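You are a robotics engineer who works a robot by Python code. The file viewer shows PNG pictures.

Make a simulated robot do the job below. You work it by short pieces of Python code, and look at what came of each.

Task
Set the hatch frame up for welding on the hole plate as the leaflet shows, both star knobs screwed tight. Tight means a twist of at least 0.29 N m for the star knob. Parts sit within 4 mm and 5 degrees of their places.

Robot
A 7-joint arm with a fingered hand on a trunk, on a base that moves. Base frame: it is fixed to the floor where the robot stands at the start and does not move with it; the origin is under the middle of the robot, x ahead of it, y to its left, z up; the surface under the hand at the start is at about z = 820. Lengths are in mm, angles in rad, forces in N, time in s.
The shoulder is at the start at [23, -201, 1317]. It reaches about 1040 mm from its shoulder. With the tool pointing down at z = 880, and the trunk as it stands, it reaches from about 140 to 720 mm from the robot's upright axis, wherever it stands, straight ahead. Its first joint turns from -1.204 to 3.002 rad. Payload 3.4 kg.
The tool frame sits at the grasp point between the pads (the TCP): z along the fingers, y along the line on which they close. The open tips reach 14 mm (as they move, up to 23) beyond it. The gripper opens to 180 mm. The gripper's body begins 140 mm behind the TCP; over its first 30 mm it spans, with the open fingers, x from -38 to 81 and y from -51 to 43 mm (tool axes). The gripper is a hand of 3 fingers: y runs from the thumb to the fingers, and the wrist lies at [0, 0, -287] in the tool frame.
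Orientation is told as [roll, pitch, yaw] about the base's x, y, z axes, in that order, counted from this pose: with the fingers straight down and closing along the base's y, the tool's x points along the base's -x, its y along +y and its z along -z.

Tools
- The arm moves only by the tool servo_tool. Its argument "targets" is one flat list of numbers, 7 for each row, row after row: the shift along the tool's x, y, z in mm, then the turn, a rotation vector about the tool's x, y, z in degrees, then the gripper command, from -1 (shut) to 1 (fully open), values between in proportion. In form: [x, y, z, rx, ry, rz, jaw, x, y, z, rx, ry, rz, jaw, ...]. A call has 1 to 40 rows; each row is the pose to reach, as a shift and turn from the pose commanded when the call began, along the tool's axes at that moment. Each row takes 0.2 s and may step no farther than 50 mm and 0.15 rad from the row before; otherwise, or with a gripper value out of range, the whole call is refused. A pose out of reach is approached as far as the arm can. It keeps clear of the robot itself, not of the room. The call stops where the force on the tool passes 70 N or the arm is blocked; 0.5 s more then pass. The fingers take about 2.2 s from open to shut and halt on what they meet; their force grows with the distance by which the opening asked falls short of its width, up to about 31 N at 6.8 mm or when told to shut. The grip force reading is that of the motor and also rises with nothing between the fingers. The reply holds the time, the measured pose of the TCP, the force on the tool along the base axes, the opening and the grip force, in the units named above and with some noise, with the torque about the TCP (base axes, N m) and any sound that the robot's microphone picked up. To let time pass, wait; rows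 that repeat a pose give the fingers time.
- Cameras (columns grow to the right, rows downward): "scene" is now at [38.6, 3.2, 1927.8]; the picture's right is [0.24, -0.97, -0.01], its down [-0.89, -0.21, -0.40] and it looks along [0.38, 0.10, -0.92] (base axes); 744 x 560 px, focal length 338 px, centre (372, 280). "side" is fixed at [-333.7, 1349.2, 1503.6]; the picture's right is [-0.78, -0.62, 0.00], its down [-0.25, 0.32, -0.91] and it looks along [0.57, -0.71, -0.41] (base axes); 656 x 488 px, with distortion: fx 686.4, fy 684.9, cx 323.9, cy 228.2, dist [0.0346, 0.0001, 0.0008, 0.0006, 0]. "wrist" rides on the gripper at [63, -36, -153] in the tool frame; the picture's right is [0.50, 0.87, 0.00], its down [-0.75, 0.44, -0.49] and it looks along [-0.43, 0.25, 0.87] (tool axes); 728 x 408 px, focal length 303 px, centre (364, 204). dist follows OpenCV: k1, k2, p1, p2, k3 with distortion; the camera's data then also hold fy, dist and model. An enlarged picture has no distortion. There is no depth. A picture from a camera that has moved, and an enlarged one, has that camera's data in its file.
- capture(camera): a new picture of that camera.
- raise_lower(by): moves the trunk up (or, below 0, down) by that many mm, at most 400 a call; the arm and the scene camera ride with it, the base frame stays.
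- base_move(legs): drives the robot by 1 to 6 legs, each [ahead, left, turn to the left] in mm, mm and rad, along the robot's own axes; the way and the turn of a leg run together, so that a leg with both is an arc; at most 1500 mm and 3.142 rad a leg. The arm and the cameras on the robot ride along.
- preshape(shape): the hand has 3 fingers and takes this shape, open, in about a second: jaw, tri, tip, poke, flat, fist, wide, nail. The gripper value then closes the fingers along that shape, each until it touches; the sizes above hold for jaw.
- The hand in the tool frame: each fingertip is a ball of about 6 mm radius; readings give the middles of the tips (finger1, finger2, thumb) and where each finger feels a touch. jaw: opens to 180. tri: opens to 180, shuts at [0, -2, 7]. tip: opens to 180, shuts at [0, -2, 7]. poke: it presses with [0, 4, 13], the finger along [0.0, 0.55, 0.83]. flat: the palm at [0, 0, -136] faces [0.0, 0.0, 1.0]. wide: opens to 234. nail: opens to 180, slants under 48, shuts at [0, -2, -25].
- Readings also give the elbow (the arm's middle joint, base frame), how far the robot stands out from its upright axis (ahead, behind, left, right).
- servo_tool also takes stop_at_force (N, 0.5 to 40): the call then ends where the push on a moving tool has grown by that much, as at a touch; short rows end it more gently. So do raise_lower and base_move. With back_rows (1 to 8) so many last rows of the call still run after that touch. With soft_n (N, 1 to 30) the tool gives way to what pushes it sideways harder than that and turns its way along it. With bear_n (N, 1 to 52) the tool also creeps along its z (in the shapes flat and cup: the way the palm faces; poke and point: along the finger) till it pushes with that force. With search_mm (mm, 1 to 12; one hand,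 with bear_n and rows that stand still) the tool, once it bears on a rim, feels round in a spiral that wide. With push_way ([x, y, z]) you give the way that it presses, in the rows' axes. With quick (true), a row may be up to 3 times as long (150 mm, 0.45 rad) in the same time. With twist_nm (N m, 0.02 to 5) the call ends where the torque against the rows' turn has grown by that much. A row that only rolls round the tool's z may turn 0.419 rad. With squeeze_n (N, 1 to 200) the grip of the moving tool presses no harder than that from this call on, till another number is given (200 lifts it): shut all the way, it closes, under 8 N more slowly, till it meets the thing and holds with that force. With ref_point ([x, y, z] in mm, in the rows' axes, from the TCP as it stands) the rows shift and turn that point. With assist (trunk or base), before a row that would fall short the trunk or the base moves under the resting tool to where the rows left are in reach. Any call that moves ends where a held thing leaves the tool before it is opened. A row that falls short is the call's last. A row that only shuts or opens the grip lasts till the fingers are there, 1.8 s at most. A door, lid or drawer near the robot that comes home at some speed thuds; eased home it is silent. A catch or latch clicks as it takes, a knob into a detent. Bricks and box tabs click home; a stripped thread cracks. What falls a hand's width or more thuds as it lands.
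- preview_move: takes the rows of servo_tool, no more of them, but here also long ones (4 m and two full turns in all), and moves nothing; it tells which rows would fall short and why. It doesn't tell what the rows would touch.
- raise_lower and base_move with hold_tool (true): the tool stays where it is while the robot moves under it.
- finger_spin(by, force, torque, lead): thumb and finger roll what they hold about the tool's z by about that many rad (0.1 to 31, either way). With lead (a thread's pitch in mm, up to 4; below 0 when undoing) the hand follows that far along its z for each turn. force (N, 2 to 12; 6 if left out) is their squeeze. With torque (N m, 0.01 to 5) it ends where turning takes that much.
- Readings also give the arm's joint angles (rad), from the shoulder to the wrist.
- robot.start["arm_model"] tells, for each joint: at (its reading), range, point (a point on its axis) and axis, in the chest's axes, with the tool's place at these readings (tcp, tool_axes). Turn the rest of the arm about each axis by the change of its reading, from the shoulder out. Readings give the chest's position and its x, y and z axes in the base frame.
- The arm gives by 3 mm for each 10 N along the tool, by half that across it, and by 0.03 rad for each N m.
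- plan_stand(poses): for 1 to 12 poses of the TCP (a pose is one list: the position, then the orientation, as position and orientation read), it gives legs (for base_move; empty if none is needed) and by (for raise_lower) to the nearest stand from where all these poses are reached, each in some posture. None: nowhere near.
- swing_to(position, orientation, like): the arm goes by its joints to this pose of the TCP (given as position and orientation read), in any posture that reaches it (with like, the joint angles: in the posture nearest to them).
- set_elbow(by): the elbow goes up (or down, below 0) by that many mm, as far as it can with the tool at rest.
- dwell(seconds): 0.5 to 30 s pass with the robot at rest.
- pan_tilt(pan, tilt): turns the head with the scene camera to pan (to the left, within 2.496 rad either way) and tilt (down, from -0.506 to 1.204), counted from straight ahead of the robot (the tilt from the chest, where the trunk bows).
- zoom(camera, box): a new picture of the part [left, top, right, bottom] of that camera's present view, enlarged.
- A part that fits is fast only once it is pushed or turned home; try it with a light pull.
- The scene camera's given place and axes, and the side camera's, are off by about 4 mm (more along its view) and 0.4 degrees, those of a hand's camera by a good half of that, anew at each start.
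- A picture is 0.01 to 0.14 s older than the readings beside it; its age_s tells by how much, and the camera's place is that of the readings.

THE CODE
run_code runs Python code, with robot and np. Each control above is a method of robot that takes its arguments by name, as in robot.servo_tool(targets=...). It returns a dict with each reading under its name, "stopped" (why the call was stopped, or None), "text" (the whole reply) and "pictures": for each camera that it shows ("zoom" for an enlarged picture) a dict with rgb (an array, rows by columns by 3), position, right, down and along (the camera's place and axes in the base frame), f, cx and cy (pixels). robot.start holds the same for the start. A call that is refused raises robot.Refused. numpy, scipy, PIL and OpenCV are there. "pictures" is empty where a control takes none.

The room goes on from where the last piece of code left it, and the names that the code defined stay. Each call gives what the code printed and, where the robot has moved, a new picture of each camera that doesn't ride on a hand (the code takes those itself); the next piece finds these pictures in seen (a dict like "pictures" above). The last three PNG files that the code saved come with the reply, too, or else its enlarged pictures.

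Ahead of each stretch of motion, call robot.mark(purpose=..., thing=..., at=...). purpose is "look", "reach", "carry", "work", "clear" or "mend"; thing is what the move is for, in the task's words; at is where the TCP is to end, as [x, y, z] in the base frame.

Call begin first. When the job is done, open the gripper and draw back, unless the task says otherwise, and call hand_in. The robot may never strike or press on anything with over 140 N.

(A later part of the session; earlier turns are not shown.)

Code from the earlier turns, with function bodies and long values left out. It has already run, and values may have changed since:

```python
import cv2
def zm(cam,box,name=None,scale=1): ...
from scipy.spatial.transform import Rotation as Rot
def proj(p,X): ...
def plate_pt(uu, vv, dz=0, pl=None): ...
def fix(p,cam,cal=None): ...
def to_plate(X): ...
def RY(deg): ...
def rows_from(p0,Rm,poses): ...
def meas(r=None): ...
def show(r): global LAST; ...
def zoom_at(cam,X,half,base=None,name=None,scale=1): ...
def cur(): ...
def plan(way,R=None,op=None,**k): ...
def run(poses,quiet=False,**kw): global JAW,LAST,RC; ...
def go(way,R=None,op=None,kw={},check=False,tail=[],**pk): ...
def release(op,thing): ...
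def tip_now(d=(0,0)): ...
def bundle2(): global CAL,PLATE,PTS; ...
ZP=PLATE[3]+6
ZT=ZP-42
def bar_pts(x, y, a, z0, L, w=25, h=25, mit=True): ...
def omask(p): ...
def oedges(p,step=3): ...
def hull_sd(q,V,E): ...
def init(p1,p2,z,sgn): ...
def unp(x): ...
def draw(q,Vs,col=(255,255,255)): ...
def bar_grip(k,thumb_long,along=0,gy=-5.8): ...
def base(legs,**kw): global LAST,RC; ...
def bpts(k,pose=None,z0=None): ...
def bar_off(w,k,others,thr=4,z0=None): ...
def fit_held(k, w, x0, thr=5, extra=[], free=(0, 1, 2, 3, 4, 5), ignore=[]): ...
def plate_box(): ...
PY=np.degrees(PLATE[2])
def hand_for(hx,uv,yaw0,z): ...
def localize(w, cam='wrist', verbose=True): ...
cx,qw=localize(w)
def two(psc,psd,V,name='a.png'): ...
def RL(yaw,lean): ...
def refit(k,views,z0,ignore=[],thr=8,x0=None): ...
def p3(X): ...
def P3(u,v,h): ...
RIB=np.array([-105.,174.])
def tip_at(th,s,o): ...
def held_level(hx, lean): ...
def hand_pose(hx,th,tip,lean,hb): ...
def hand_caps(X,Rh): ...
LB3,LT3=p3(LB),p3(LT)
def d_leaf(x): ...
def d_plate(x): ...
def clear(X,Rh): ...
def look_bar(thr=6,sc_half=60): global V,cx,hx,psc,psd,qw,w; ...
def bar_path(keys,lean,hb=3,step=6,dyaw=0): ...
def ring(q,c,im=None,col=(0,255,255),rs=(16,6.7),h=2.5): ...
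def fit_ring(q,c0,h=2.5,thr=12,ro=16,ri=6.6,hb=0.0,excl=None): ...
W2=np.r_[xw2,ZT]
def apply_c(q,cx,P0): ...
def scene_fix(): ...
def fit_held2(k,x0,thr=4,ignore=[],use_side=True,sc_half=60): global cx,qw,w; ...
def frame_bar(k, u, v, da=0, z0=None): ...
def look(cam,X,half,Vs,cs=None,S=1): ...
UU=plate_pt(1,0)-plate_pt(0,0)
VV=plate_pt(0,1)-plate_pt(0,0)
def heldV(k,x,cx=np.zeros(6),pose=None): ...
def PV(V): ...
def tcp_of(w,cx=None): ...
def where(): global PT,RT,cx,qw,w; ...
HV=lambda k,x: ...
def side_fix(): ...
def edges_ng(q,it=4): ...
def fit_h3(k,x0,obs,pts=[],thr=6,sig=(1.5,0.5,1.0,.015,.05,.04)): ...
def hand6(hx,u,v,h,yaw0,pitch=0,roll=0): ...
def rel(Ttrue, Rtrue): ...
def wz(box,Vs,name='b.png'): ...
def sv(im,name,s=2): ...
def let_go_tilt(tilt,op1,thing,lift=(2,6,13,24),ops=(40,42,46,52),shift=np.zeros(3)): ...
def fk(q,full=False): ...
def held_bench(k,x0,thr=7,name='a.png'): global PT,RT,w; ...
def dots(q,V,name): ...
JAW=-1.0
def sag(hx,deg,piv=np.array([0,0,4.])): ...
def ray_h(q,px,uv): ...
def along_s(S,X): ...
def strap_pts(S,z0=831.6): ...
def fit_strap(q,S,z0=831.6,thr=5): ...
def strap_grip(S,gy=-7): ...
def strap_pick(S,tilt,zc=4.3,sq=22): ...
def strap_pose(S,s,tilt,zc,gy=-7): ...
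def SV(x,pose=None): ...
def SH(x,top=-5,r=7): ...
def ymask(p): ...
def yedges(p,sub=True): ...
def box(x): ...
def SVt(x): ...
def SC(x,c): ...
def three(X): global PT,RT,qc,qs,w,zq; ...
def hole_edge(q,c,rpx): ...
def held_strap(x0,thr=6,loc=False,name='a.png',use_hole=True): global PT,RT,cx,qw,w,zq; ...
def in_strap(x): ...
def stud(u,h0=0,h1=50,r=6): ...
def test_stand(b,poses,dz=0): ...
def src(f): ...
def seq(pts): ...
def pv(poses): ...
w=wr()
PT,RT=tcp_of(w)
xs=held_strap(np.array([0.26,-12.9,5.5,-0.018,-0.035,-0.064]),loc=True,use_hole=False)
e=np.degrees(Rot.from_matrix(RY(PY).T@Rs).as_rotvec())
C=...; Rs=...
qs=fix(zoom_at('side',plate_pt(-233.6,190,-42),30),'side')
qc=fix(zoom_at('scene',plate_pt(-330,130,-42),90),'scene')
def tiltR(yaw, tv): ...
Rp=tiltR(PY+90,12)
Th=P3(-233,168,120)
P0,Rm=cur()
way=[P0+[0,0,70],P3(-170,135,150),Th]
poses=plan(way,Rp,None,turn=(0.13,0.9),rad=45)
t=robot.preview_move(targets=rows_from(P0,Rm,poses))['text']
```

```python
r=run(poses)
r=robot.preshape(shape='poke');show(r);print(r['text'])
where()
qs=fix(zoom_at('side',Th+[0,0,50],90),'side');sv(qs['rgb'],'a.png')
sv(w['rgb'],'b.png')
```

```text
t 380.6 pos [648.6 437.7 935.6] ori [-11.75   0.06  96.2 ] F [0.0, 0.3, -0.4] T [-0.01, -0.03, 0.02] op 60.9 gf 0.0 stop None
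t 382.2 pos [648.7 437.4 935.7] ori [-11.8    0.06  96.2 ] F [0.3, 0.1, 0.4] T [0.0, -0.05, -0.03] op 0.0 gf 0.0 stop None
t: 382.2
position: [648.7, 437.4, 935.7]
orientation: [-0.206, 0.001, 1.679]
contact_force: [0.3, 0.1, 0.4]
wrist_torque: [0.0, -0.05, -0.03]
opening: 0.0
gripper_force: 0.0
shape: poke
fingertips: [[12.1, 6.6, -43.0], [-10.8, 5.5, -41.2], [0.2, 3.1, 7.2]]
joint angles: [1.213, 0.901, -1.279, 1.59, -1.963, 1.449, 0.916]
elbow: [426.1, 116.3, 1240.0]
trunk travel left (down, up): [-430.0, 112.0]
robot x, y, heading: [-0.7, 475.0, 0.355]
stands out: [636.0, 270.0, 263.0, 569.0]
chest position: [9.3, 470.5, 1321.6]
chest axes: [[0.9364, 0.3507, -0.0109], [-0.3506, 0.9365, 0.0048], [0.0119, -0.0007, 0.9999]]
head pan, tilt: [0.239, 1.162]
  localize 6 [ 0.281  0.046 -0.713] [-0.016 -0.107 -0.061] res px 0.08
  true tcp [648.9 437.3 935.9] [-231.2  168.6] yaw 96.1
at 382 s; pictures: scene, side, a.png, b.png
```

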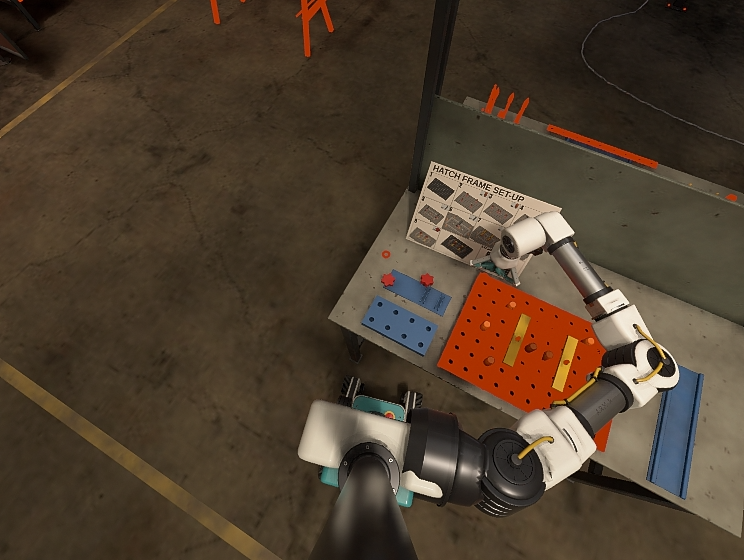

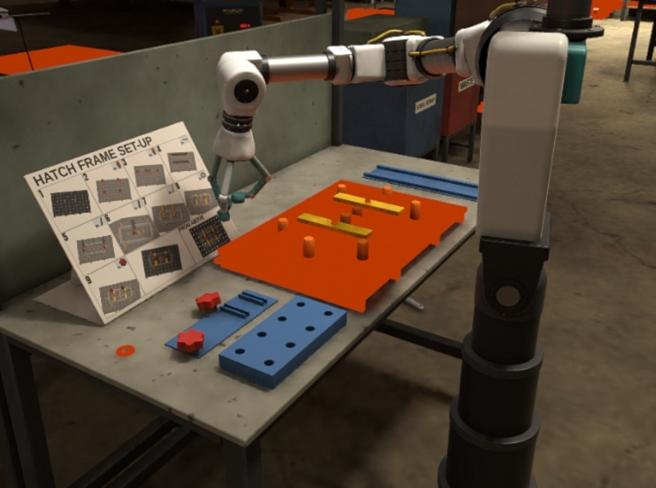

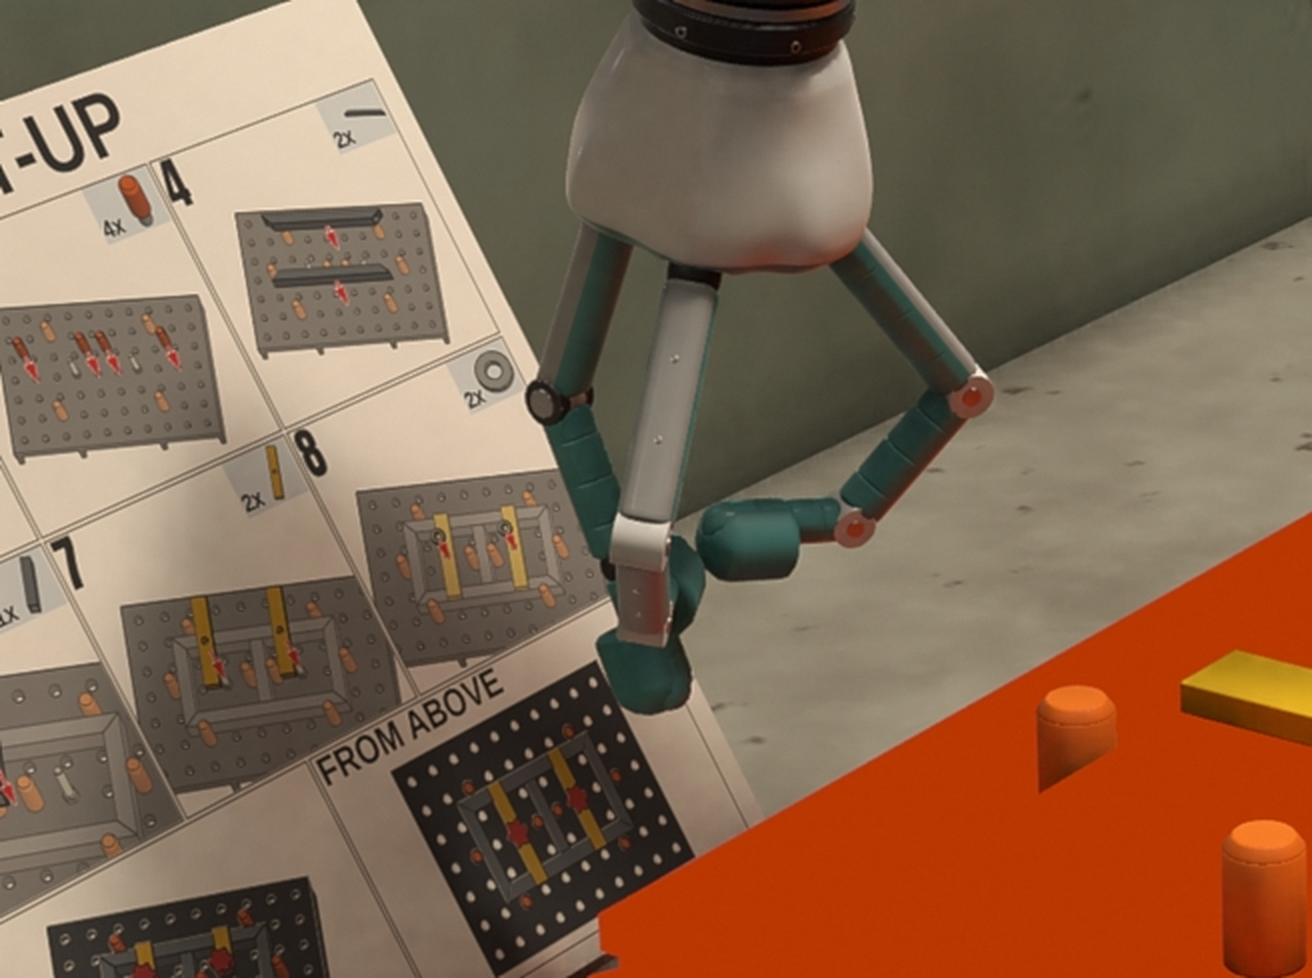

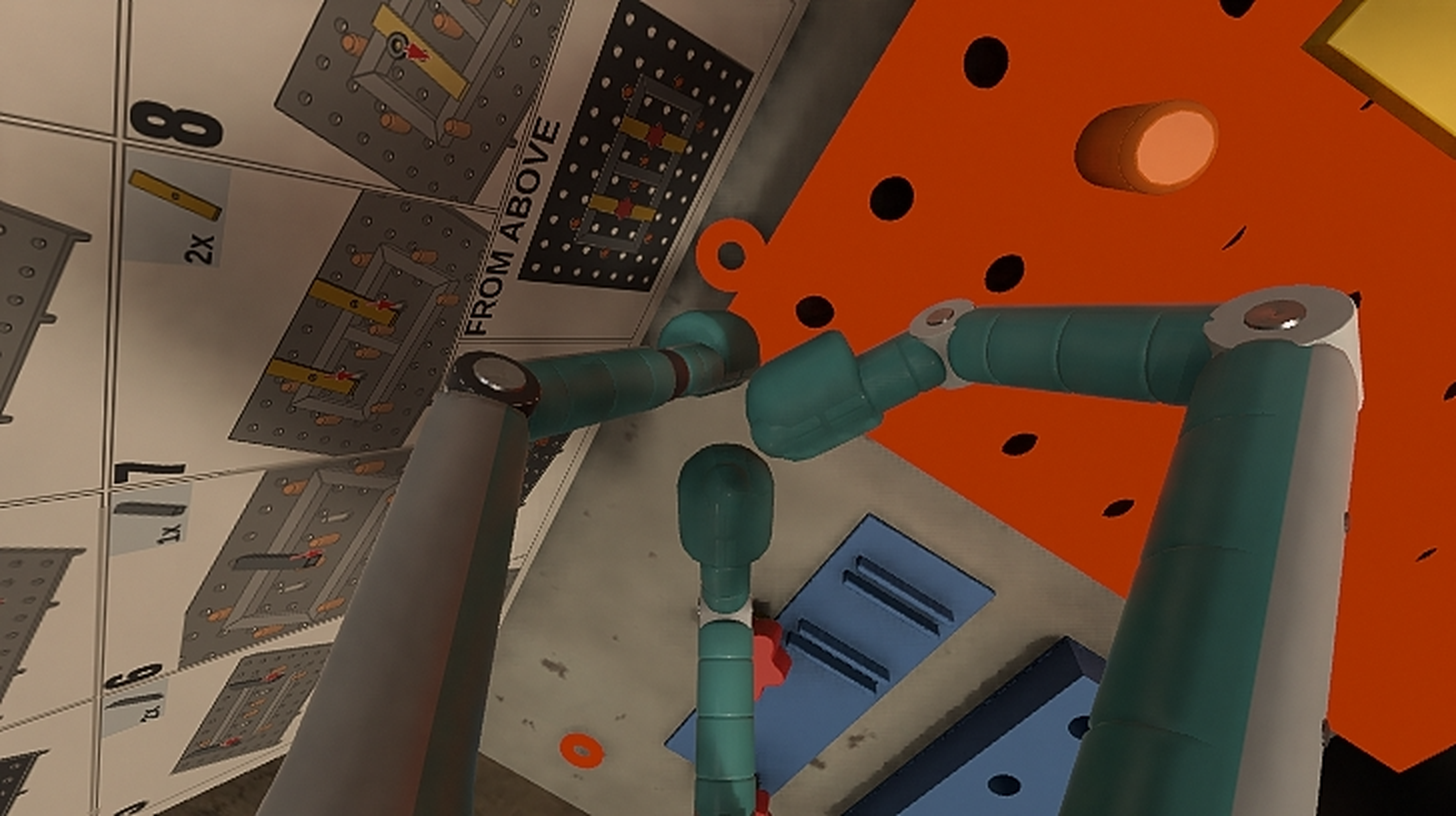

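```python
RC=meas()[1]; print(JAW)
c=proj(qw,P3(-240,190,0))[0];print(c)
zq=apply_c(fix(zm('wrist',[c[0]-70,c[1]-42,c[0]+70,c[1]+42]),'wrist'),cx,meas()[0])
W2n=fit_ring(zq,W2)
im=ring(zq,to_plate(W2n))
for u in range(-300,-180,10):
    for X_,col in ((P3(u,180,42),(0,255,0)),(P3(u,216.7+0.045*(u+130),0),(255,255,0)),(P3(u,216.7+0.045*(u+130),3),(0,128,255))):
        p_=proj(zq,X_)[0];cv2.circle(im,(int(p_[0]),int(p_[1])),1,col,-1)
sv(im,'a.png')
print(LB3,LT3,RIB)
```

```text
-0.3222222222222222
[363.671 136.204]
  washer [672.2 441. ] [-232.4  192.1] 700 0.56
[-130.081  216.7      3.972] [-136.282  365.659  265.039] [-105.  174.]
at 382 s; pictures: a.png
```

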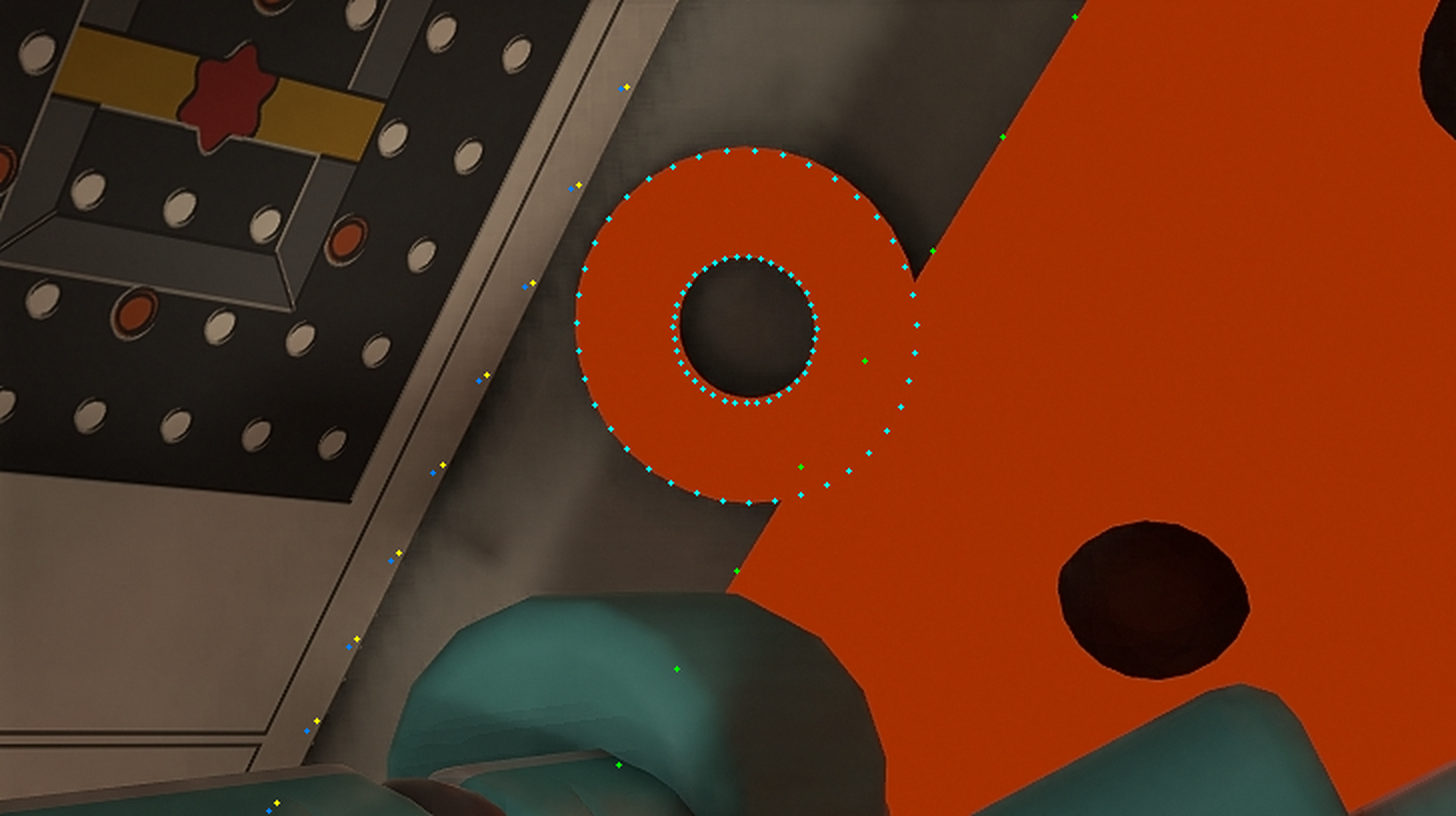

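```python
JAW=1.0
Rp=tiltR(PY+90,5);ball=np.array([0.2,3.1,7.2])
def tipT(u,v,h): return P3(u,v,h)-Rp@ball
T1,R1=rel(tipT(-232.4,192.5,72),Rp);T2,_=rel(tipT(-232.4,192.5,24),Rp)
r=go([T1,T2],R1,None,check=True,turn=(0,0.6),rad=25,vmax=22,acc=5,kw=dict(stop_at_force=3))
print(r['fingertips'],r.get('touch'))
where();B=PT+RT@np.array(r['fingertips'][2]);print(to_plate(B),B[2]-ZT)
qs=fix(zoom_at('side',P3(-232,192,40),50),'side');sv(qs['rgb'],'a.png')
zq=wz([204,60,524,300],[],name='b.png')
```

```text
t 386.6 pos [674.5 441.9 849. ] ori [-4.87  0.06 96.26] F [0.5, 1.0, -0.3] T [0.0, 0.0, 0.0] op 0.0 gf 0.0 stop None
[[13.9, 7.6, -46.1], [-14.2, 8.0, -46.8], [0.0, -0.1, 8.5]] None
  few holes
  true tcp [674.4 441.7 849.7] [-232.9  194.4] yaw 96.16
[-232.93   195.254] 23.286682907702925
at 387 s; pictures: scene, side, a.png, b.png
```

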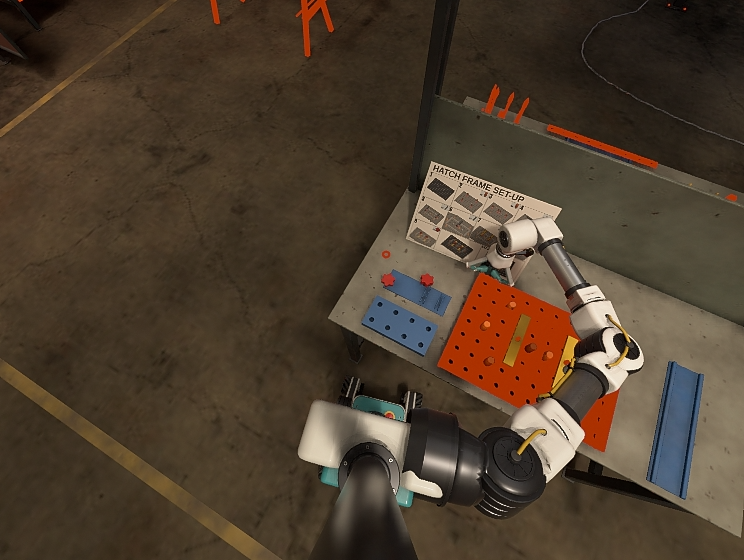

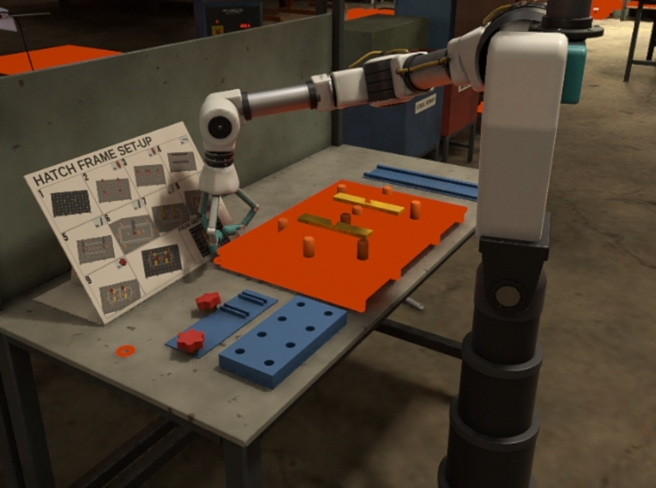

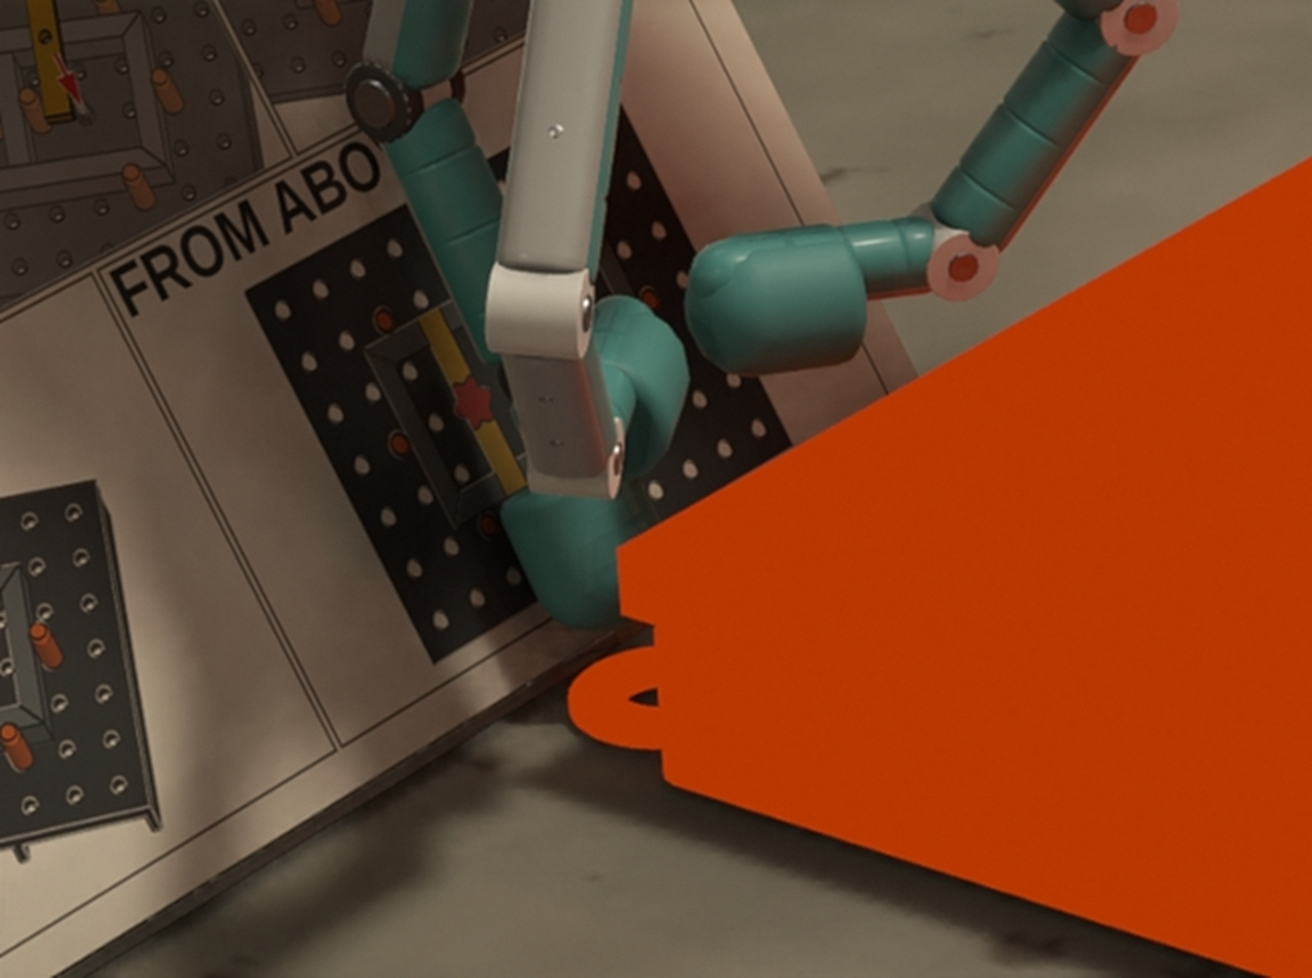

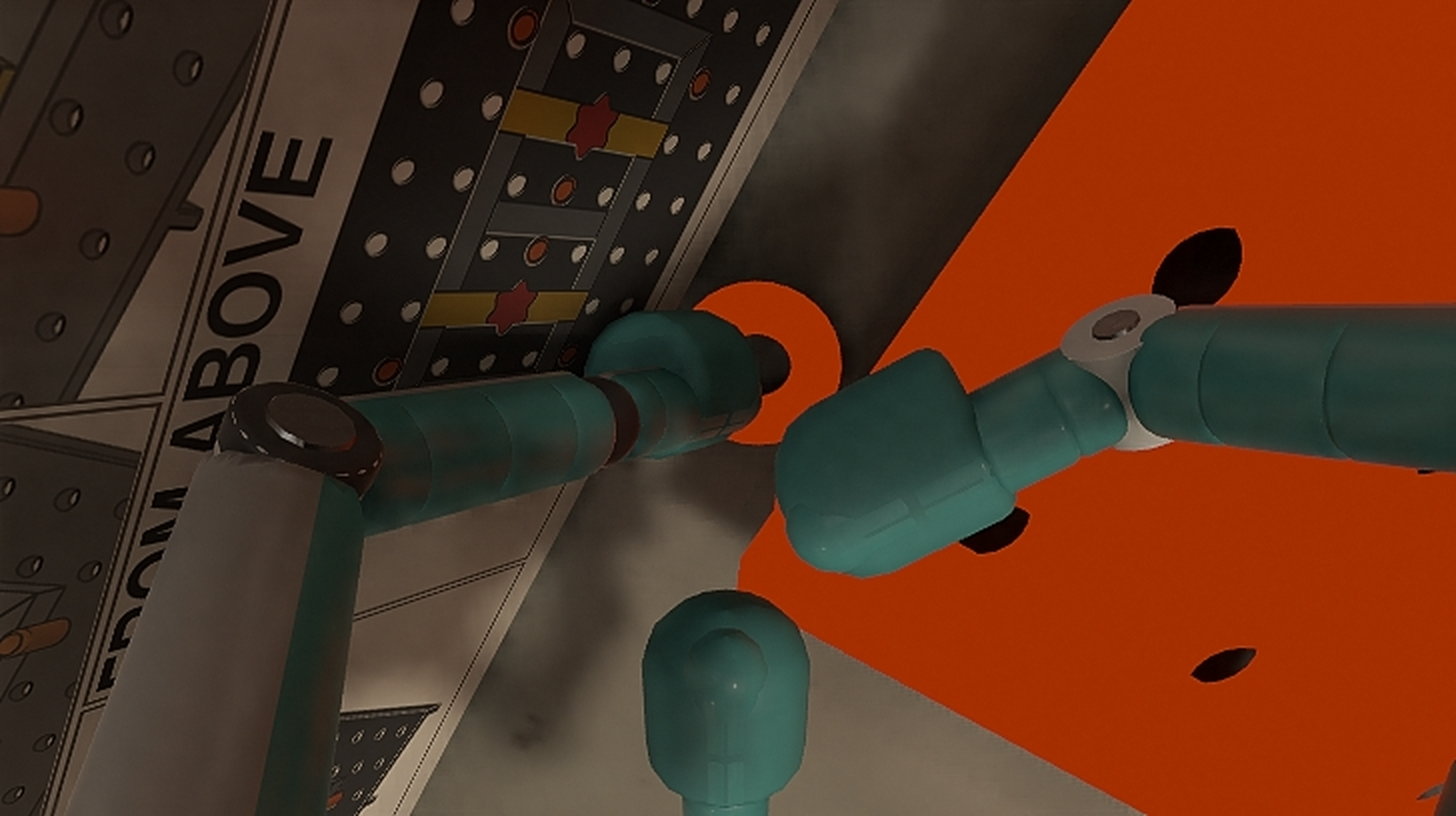

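```python
Wn=fit_ring(zq,W2n)
ball=np.array([0,-0.1,8.5]);B=PT+RT@ball
d=np.r_[Wn-B[:2],0]-0.5*np.array([np.cos(np.radians(PY)),np.sin(np.radians(PY)),0]);print(d)
P0,Rm=cur()
poses=[(P0+d*f+[0,0,-z],Rm,1.0) for f,z in ((0.6,3),(1,6),(1,9),(1,11),(1,13),(1,15),(1,17),(1,19))]
r=run(poses,stop_at_force=2.5);print(r['fingertips'],r.get('touch'))
where();B=PT+RT@np.array(r['fingertips'][2]);print(to_plate(B),B[2]-ZT)
qs=fix(zoom_at('side',P3(-232,192,25),40),'side');sv(qs['rgb'],'a.png')
zq=wz([204,60,524,300],[],name='b.png');Wn=fit_ring(zq,Wn)
```

```text
washer [671.4 441.8] [-233.3  191.4] 226 0.57
[-4.366 -0.093  0.   ]
t 388.8 pos [669.9 443.4 834.5] ori [-4.93 -0.06 96.26] F [0.4, -0.5, 2.3] T [0.01, 0.0, -0.05] op 0.0 gf 0.0 stop stopped in row 8: the force on the tool changed by as much as was asked; the commanded pose now lies on the row's line, as far along as the tool got
[[13.9, 7.6, -46.1], [-14.2, 8.0, -46.8], [0.0, -0.1, 8.5]] [None, None, [-0.3, -0.9, 15.0]]
  few holes
  true tcp [670.5 443.6 834. ] [-235.1  190.8] yaw 96.22
[-235.161  191.596] 7.614026113156342
  washer [671.9 443.5] [-235.   192.1] 201 0.68
at 389 s; pictures: scene, side, a.png, b.png
```

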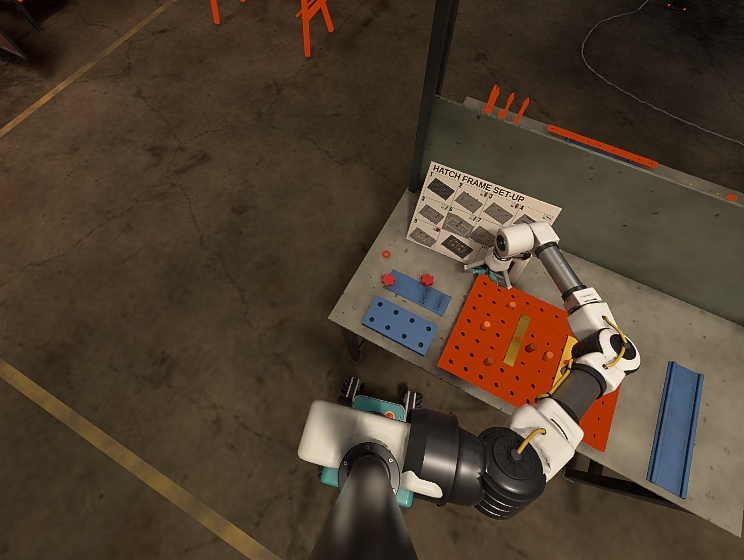

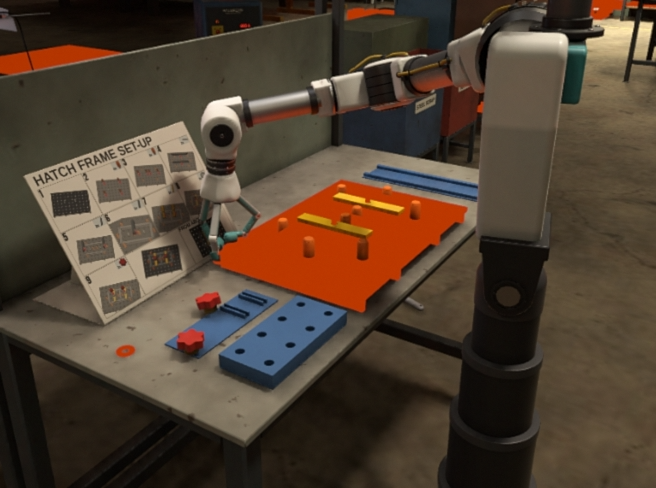

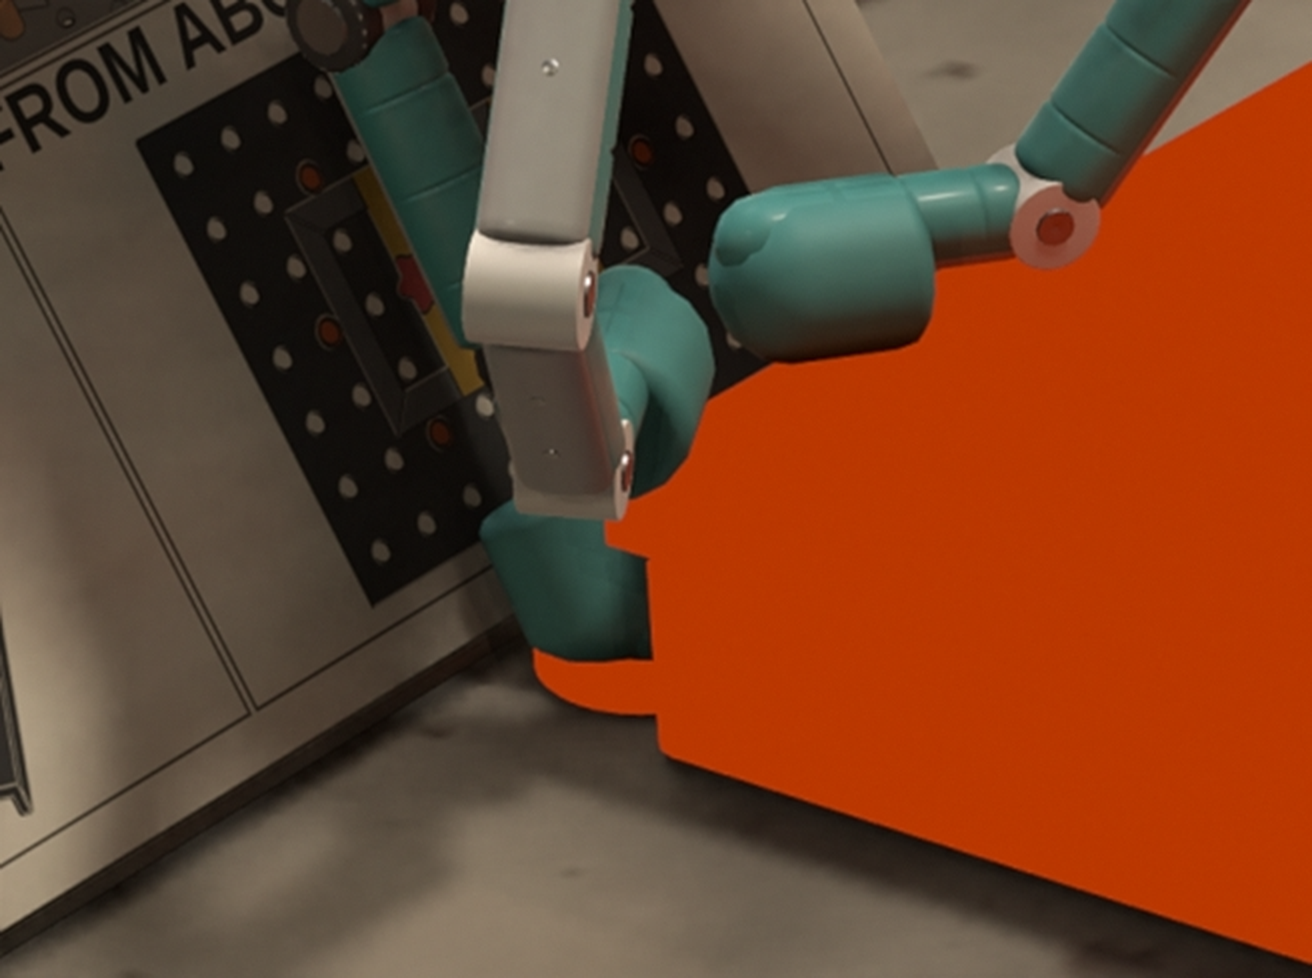

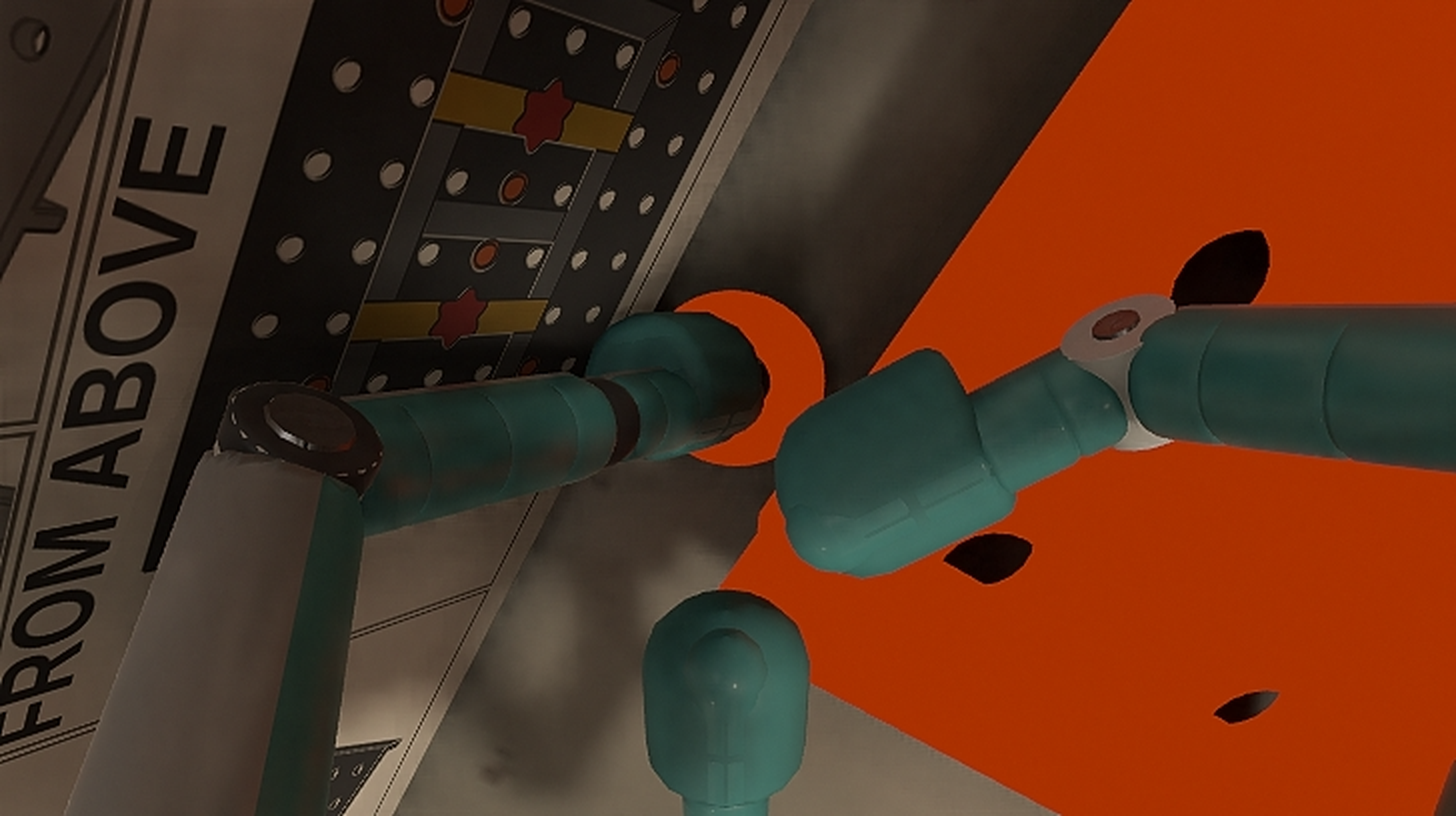

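```python
UU=np.array([np.sin(np.radians(PY)),-np.cos(np.radians(PY)),0]) if 'UU' not in globals() else UU
print(UU,VV)
P0,Rm=cur();dP=lambda u,v:P0+UU*u+VV*v
robot.mark(purpose='work',thing='washer behind the plate',at=[float(v) for v in dP(-92,-58)])
poses=plan([dP(-32,0.3),dP(-44,-5)],None,None,rad=10,vmax=7,acc=2.5);print(len(poses))
r=run(poses,bear_n=3.5,push_way=[float(v) for v in Rm.T@np.array([0,0,-1.])]);print(r['fingertips'],r.get('touch'))
where();B=PT+RT@np.array(r['fingertips'][2]);print(to_plate(B),B[2]-ZT)
qs=fix(zoom_at('side',P3(-270,185,25),40),'side');sv(qs['rgb'],'a.png')
zq=wz([204,60,524,300],[],name='b.png');Wn=fit_ring(zq,B)
```

```text
[ 0.106 -0.994  0.   ] [0.994 0.106 0.   ]
9
t 391.0 pos [660.5 484.5 835.4] ori [-4.93  0.06 96.26] F [0.6, -1.4, 4.0] T [-0.02, -0.07, -0.03] op 0.0 gf 0.0 stop None
[[13.9, 7.6, -46.1], [-14.2, 8.0, -46.8], [-0.8, -1.1, 7.7]] [None, None, [-0.9, -2.3, 15.1]]
  few holes
  true tcp [661.5 484.3 834.6] [-276.6  186.1] yaw 96.12
[-277.404  187.832] 9.084313264413595
  washer [664.3 484.1] [-276.1  188.9] 212 0.55
at 391 s; pictures: scene, side, a.png, b.png
```

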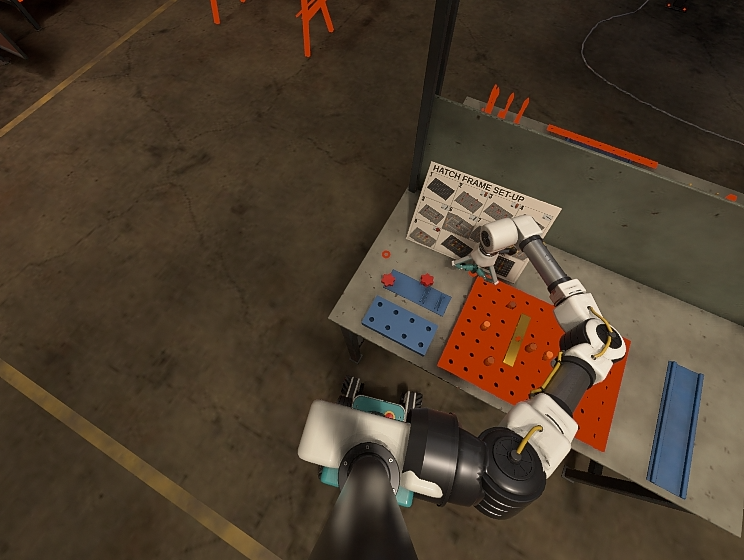

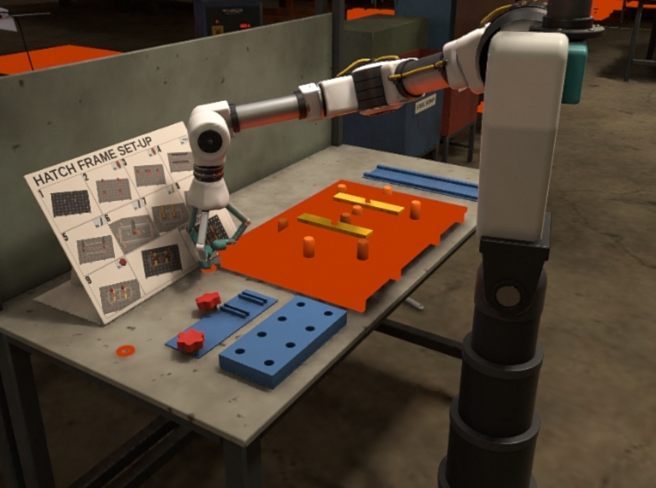

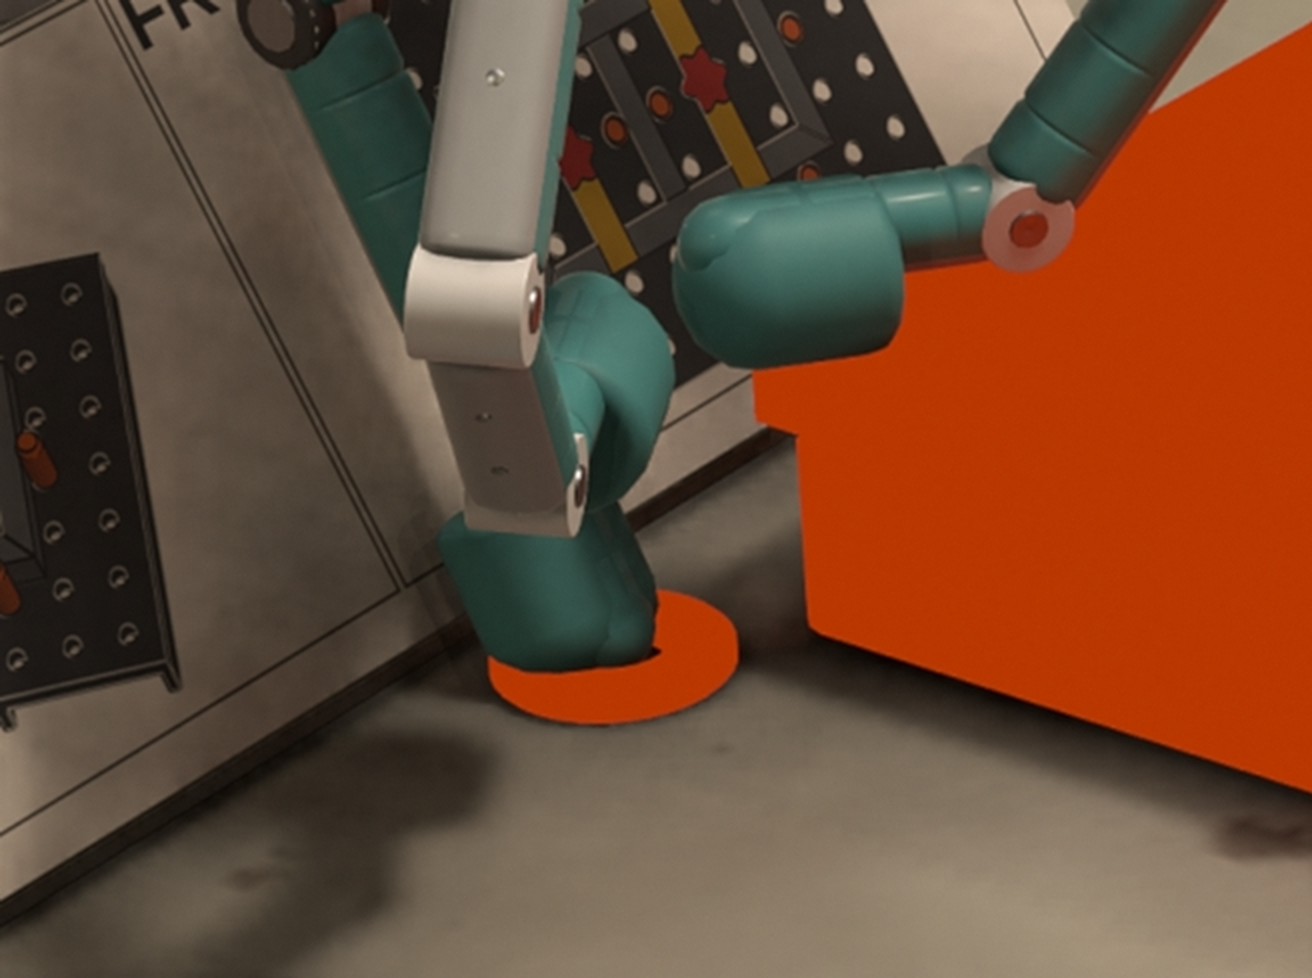

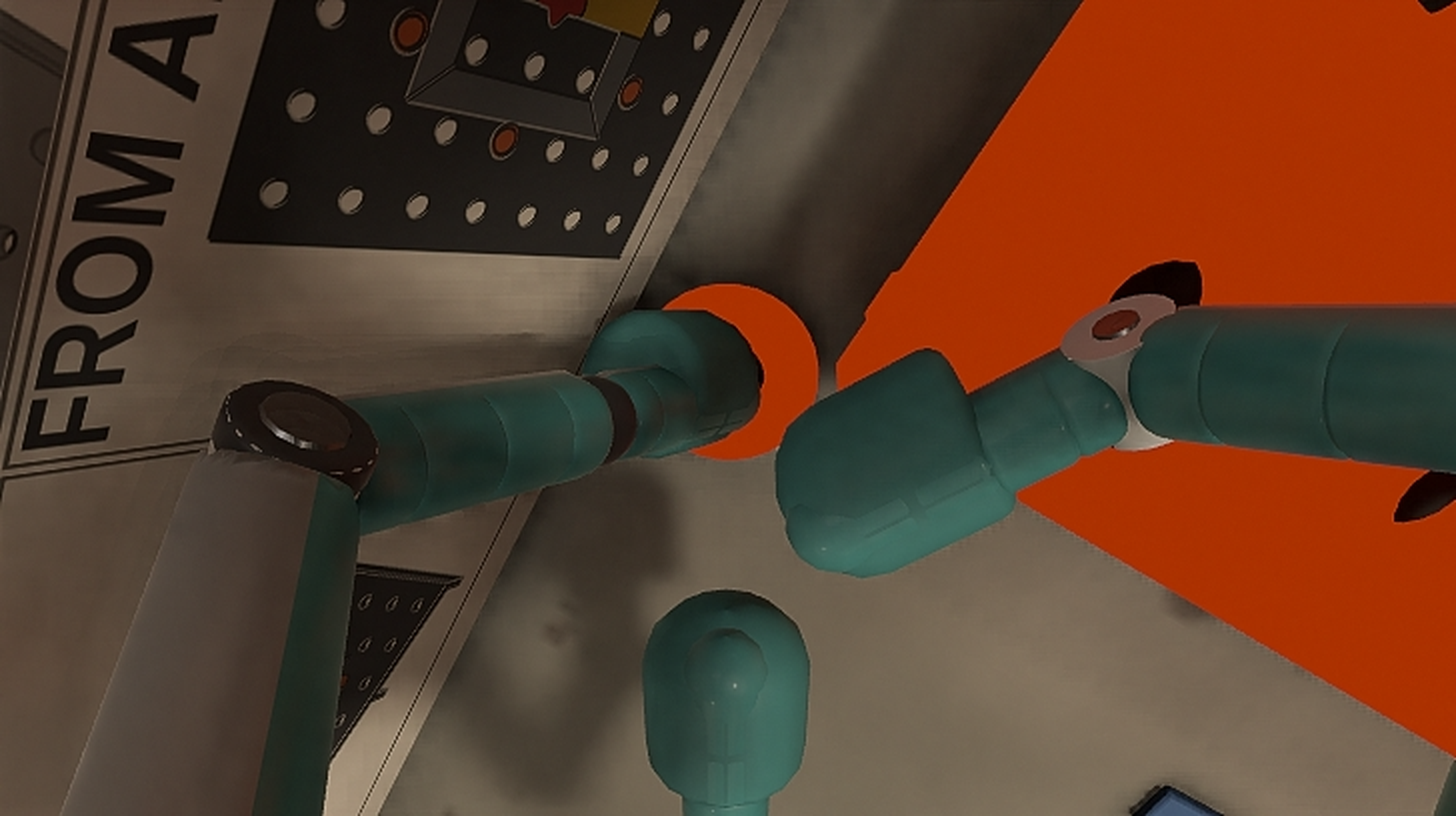

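```python
P0,Rm=cur();dP=lambda u,v:P0+UU*u+VV*v
poses=plan([dP(-58,-58)],None,None,rad=10,vmax=11,acc=3.5);print(len(poses))
r=run(poses,bear_n=3.5,push_way=[float(v) for v in Rm.T@np.array([0,0,-1.])]);print(r['fingertips'],r.get('touch'))
where();B=PT+RT@np.array(r['fingertips'][2]);print(to_plate(B),B[2]-ZT)
zq=wz([204,60,524,300],[],name='b.png');Wn=fit_ring(zq,B)
if np.linalg.norm(Wn-B[:2])<8:
    robot.mark(purpose='reach',thing='washer',at=[float(Wn[0]),float(Wn[1]),ZT+10])
    P0,Rm=cur()
    r=go([P0+[0,0,30],np.r_[Wn,ZT+92]],RY(PY+120),None,turn=(0.2,1),rad=15,check=True)
    r=robot.preshape(shape='nail');show(r);JAW=1.0;print(r['fingertips'])
    where();c=proj(qw,np.r_[Wn,ZT])[0];zq=wz([c[0]-70,c[1]-42,c[0]+70,c[1]+42],[],name='a.png');Wn=fit_ring(zq,Wn);sv(w['rgb'],'c.png')
```

```text
11
t 393.7 pos [596.9 536.9 834. ] ori [-5.04  0.11 96.14] F [1.3, -0.2, 4.7] T [-0.01, -0.05, -0.02] op 0.0 gf 0.0 stop None
[[13.9, 7.6, -46.1], [-14.2, 8.0, -46.8], [-0.5, 0.2, 7.0]] [None, None, [-0.3, -0.6, 15.2]]
  few holes
  true tcp [596.7 536.4 835. ] [-335.3  127.2] yaw 96.23
[-335.804  127.609] 10.078263501716606
  washer [599.3 536.8] [-335.4  129.8] 194 0.57
t 395.8 pos [599.6 537.6 909. ] ori [  0.06  -0.06 125.71] F [-0.7, -0.3, -1.0] T [-0.01, 0.0, 0.01] op 0.0 gf 0.0 stop None
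t 396.7 pos [599.5 537.6 909.1] ori [  0.06  -0.06 125.71] F [-0.4, 0.5, 0.4] T [0.02, 0.01, 0.01] op 175.0 gf 0.0 stop None
[[78.8, 45.4, 8.5], [-78.5, 46.5, 8.0], [-0.8, -95.2, 7.4]]
  localize 3 [ 1.353 -0.891  0.291] [-0.004 -0.003 -0.049] res px 0.04
  true tcp [600.4 536.5 908.7] [-334.9  130.8] yaw 125.69
  washer [600.4 536.3] [-334.8  130.8] 926 0.64
at 397 s; pictures: scene, side, b.png, a.png, c.png
```

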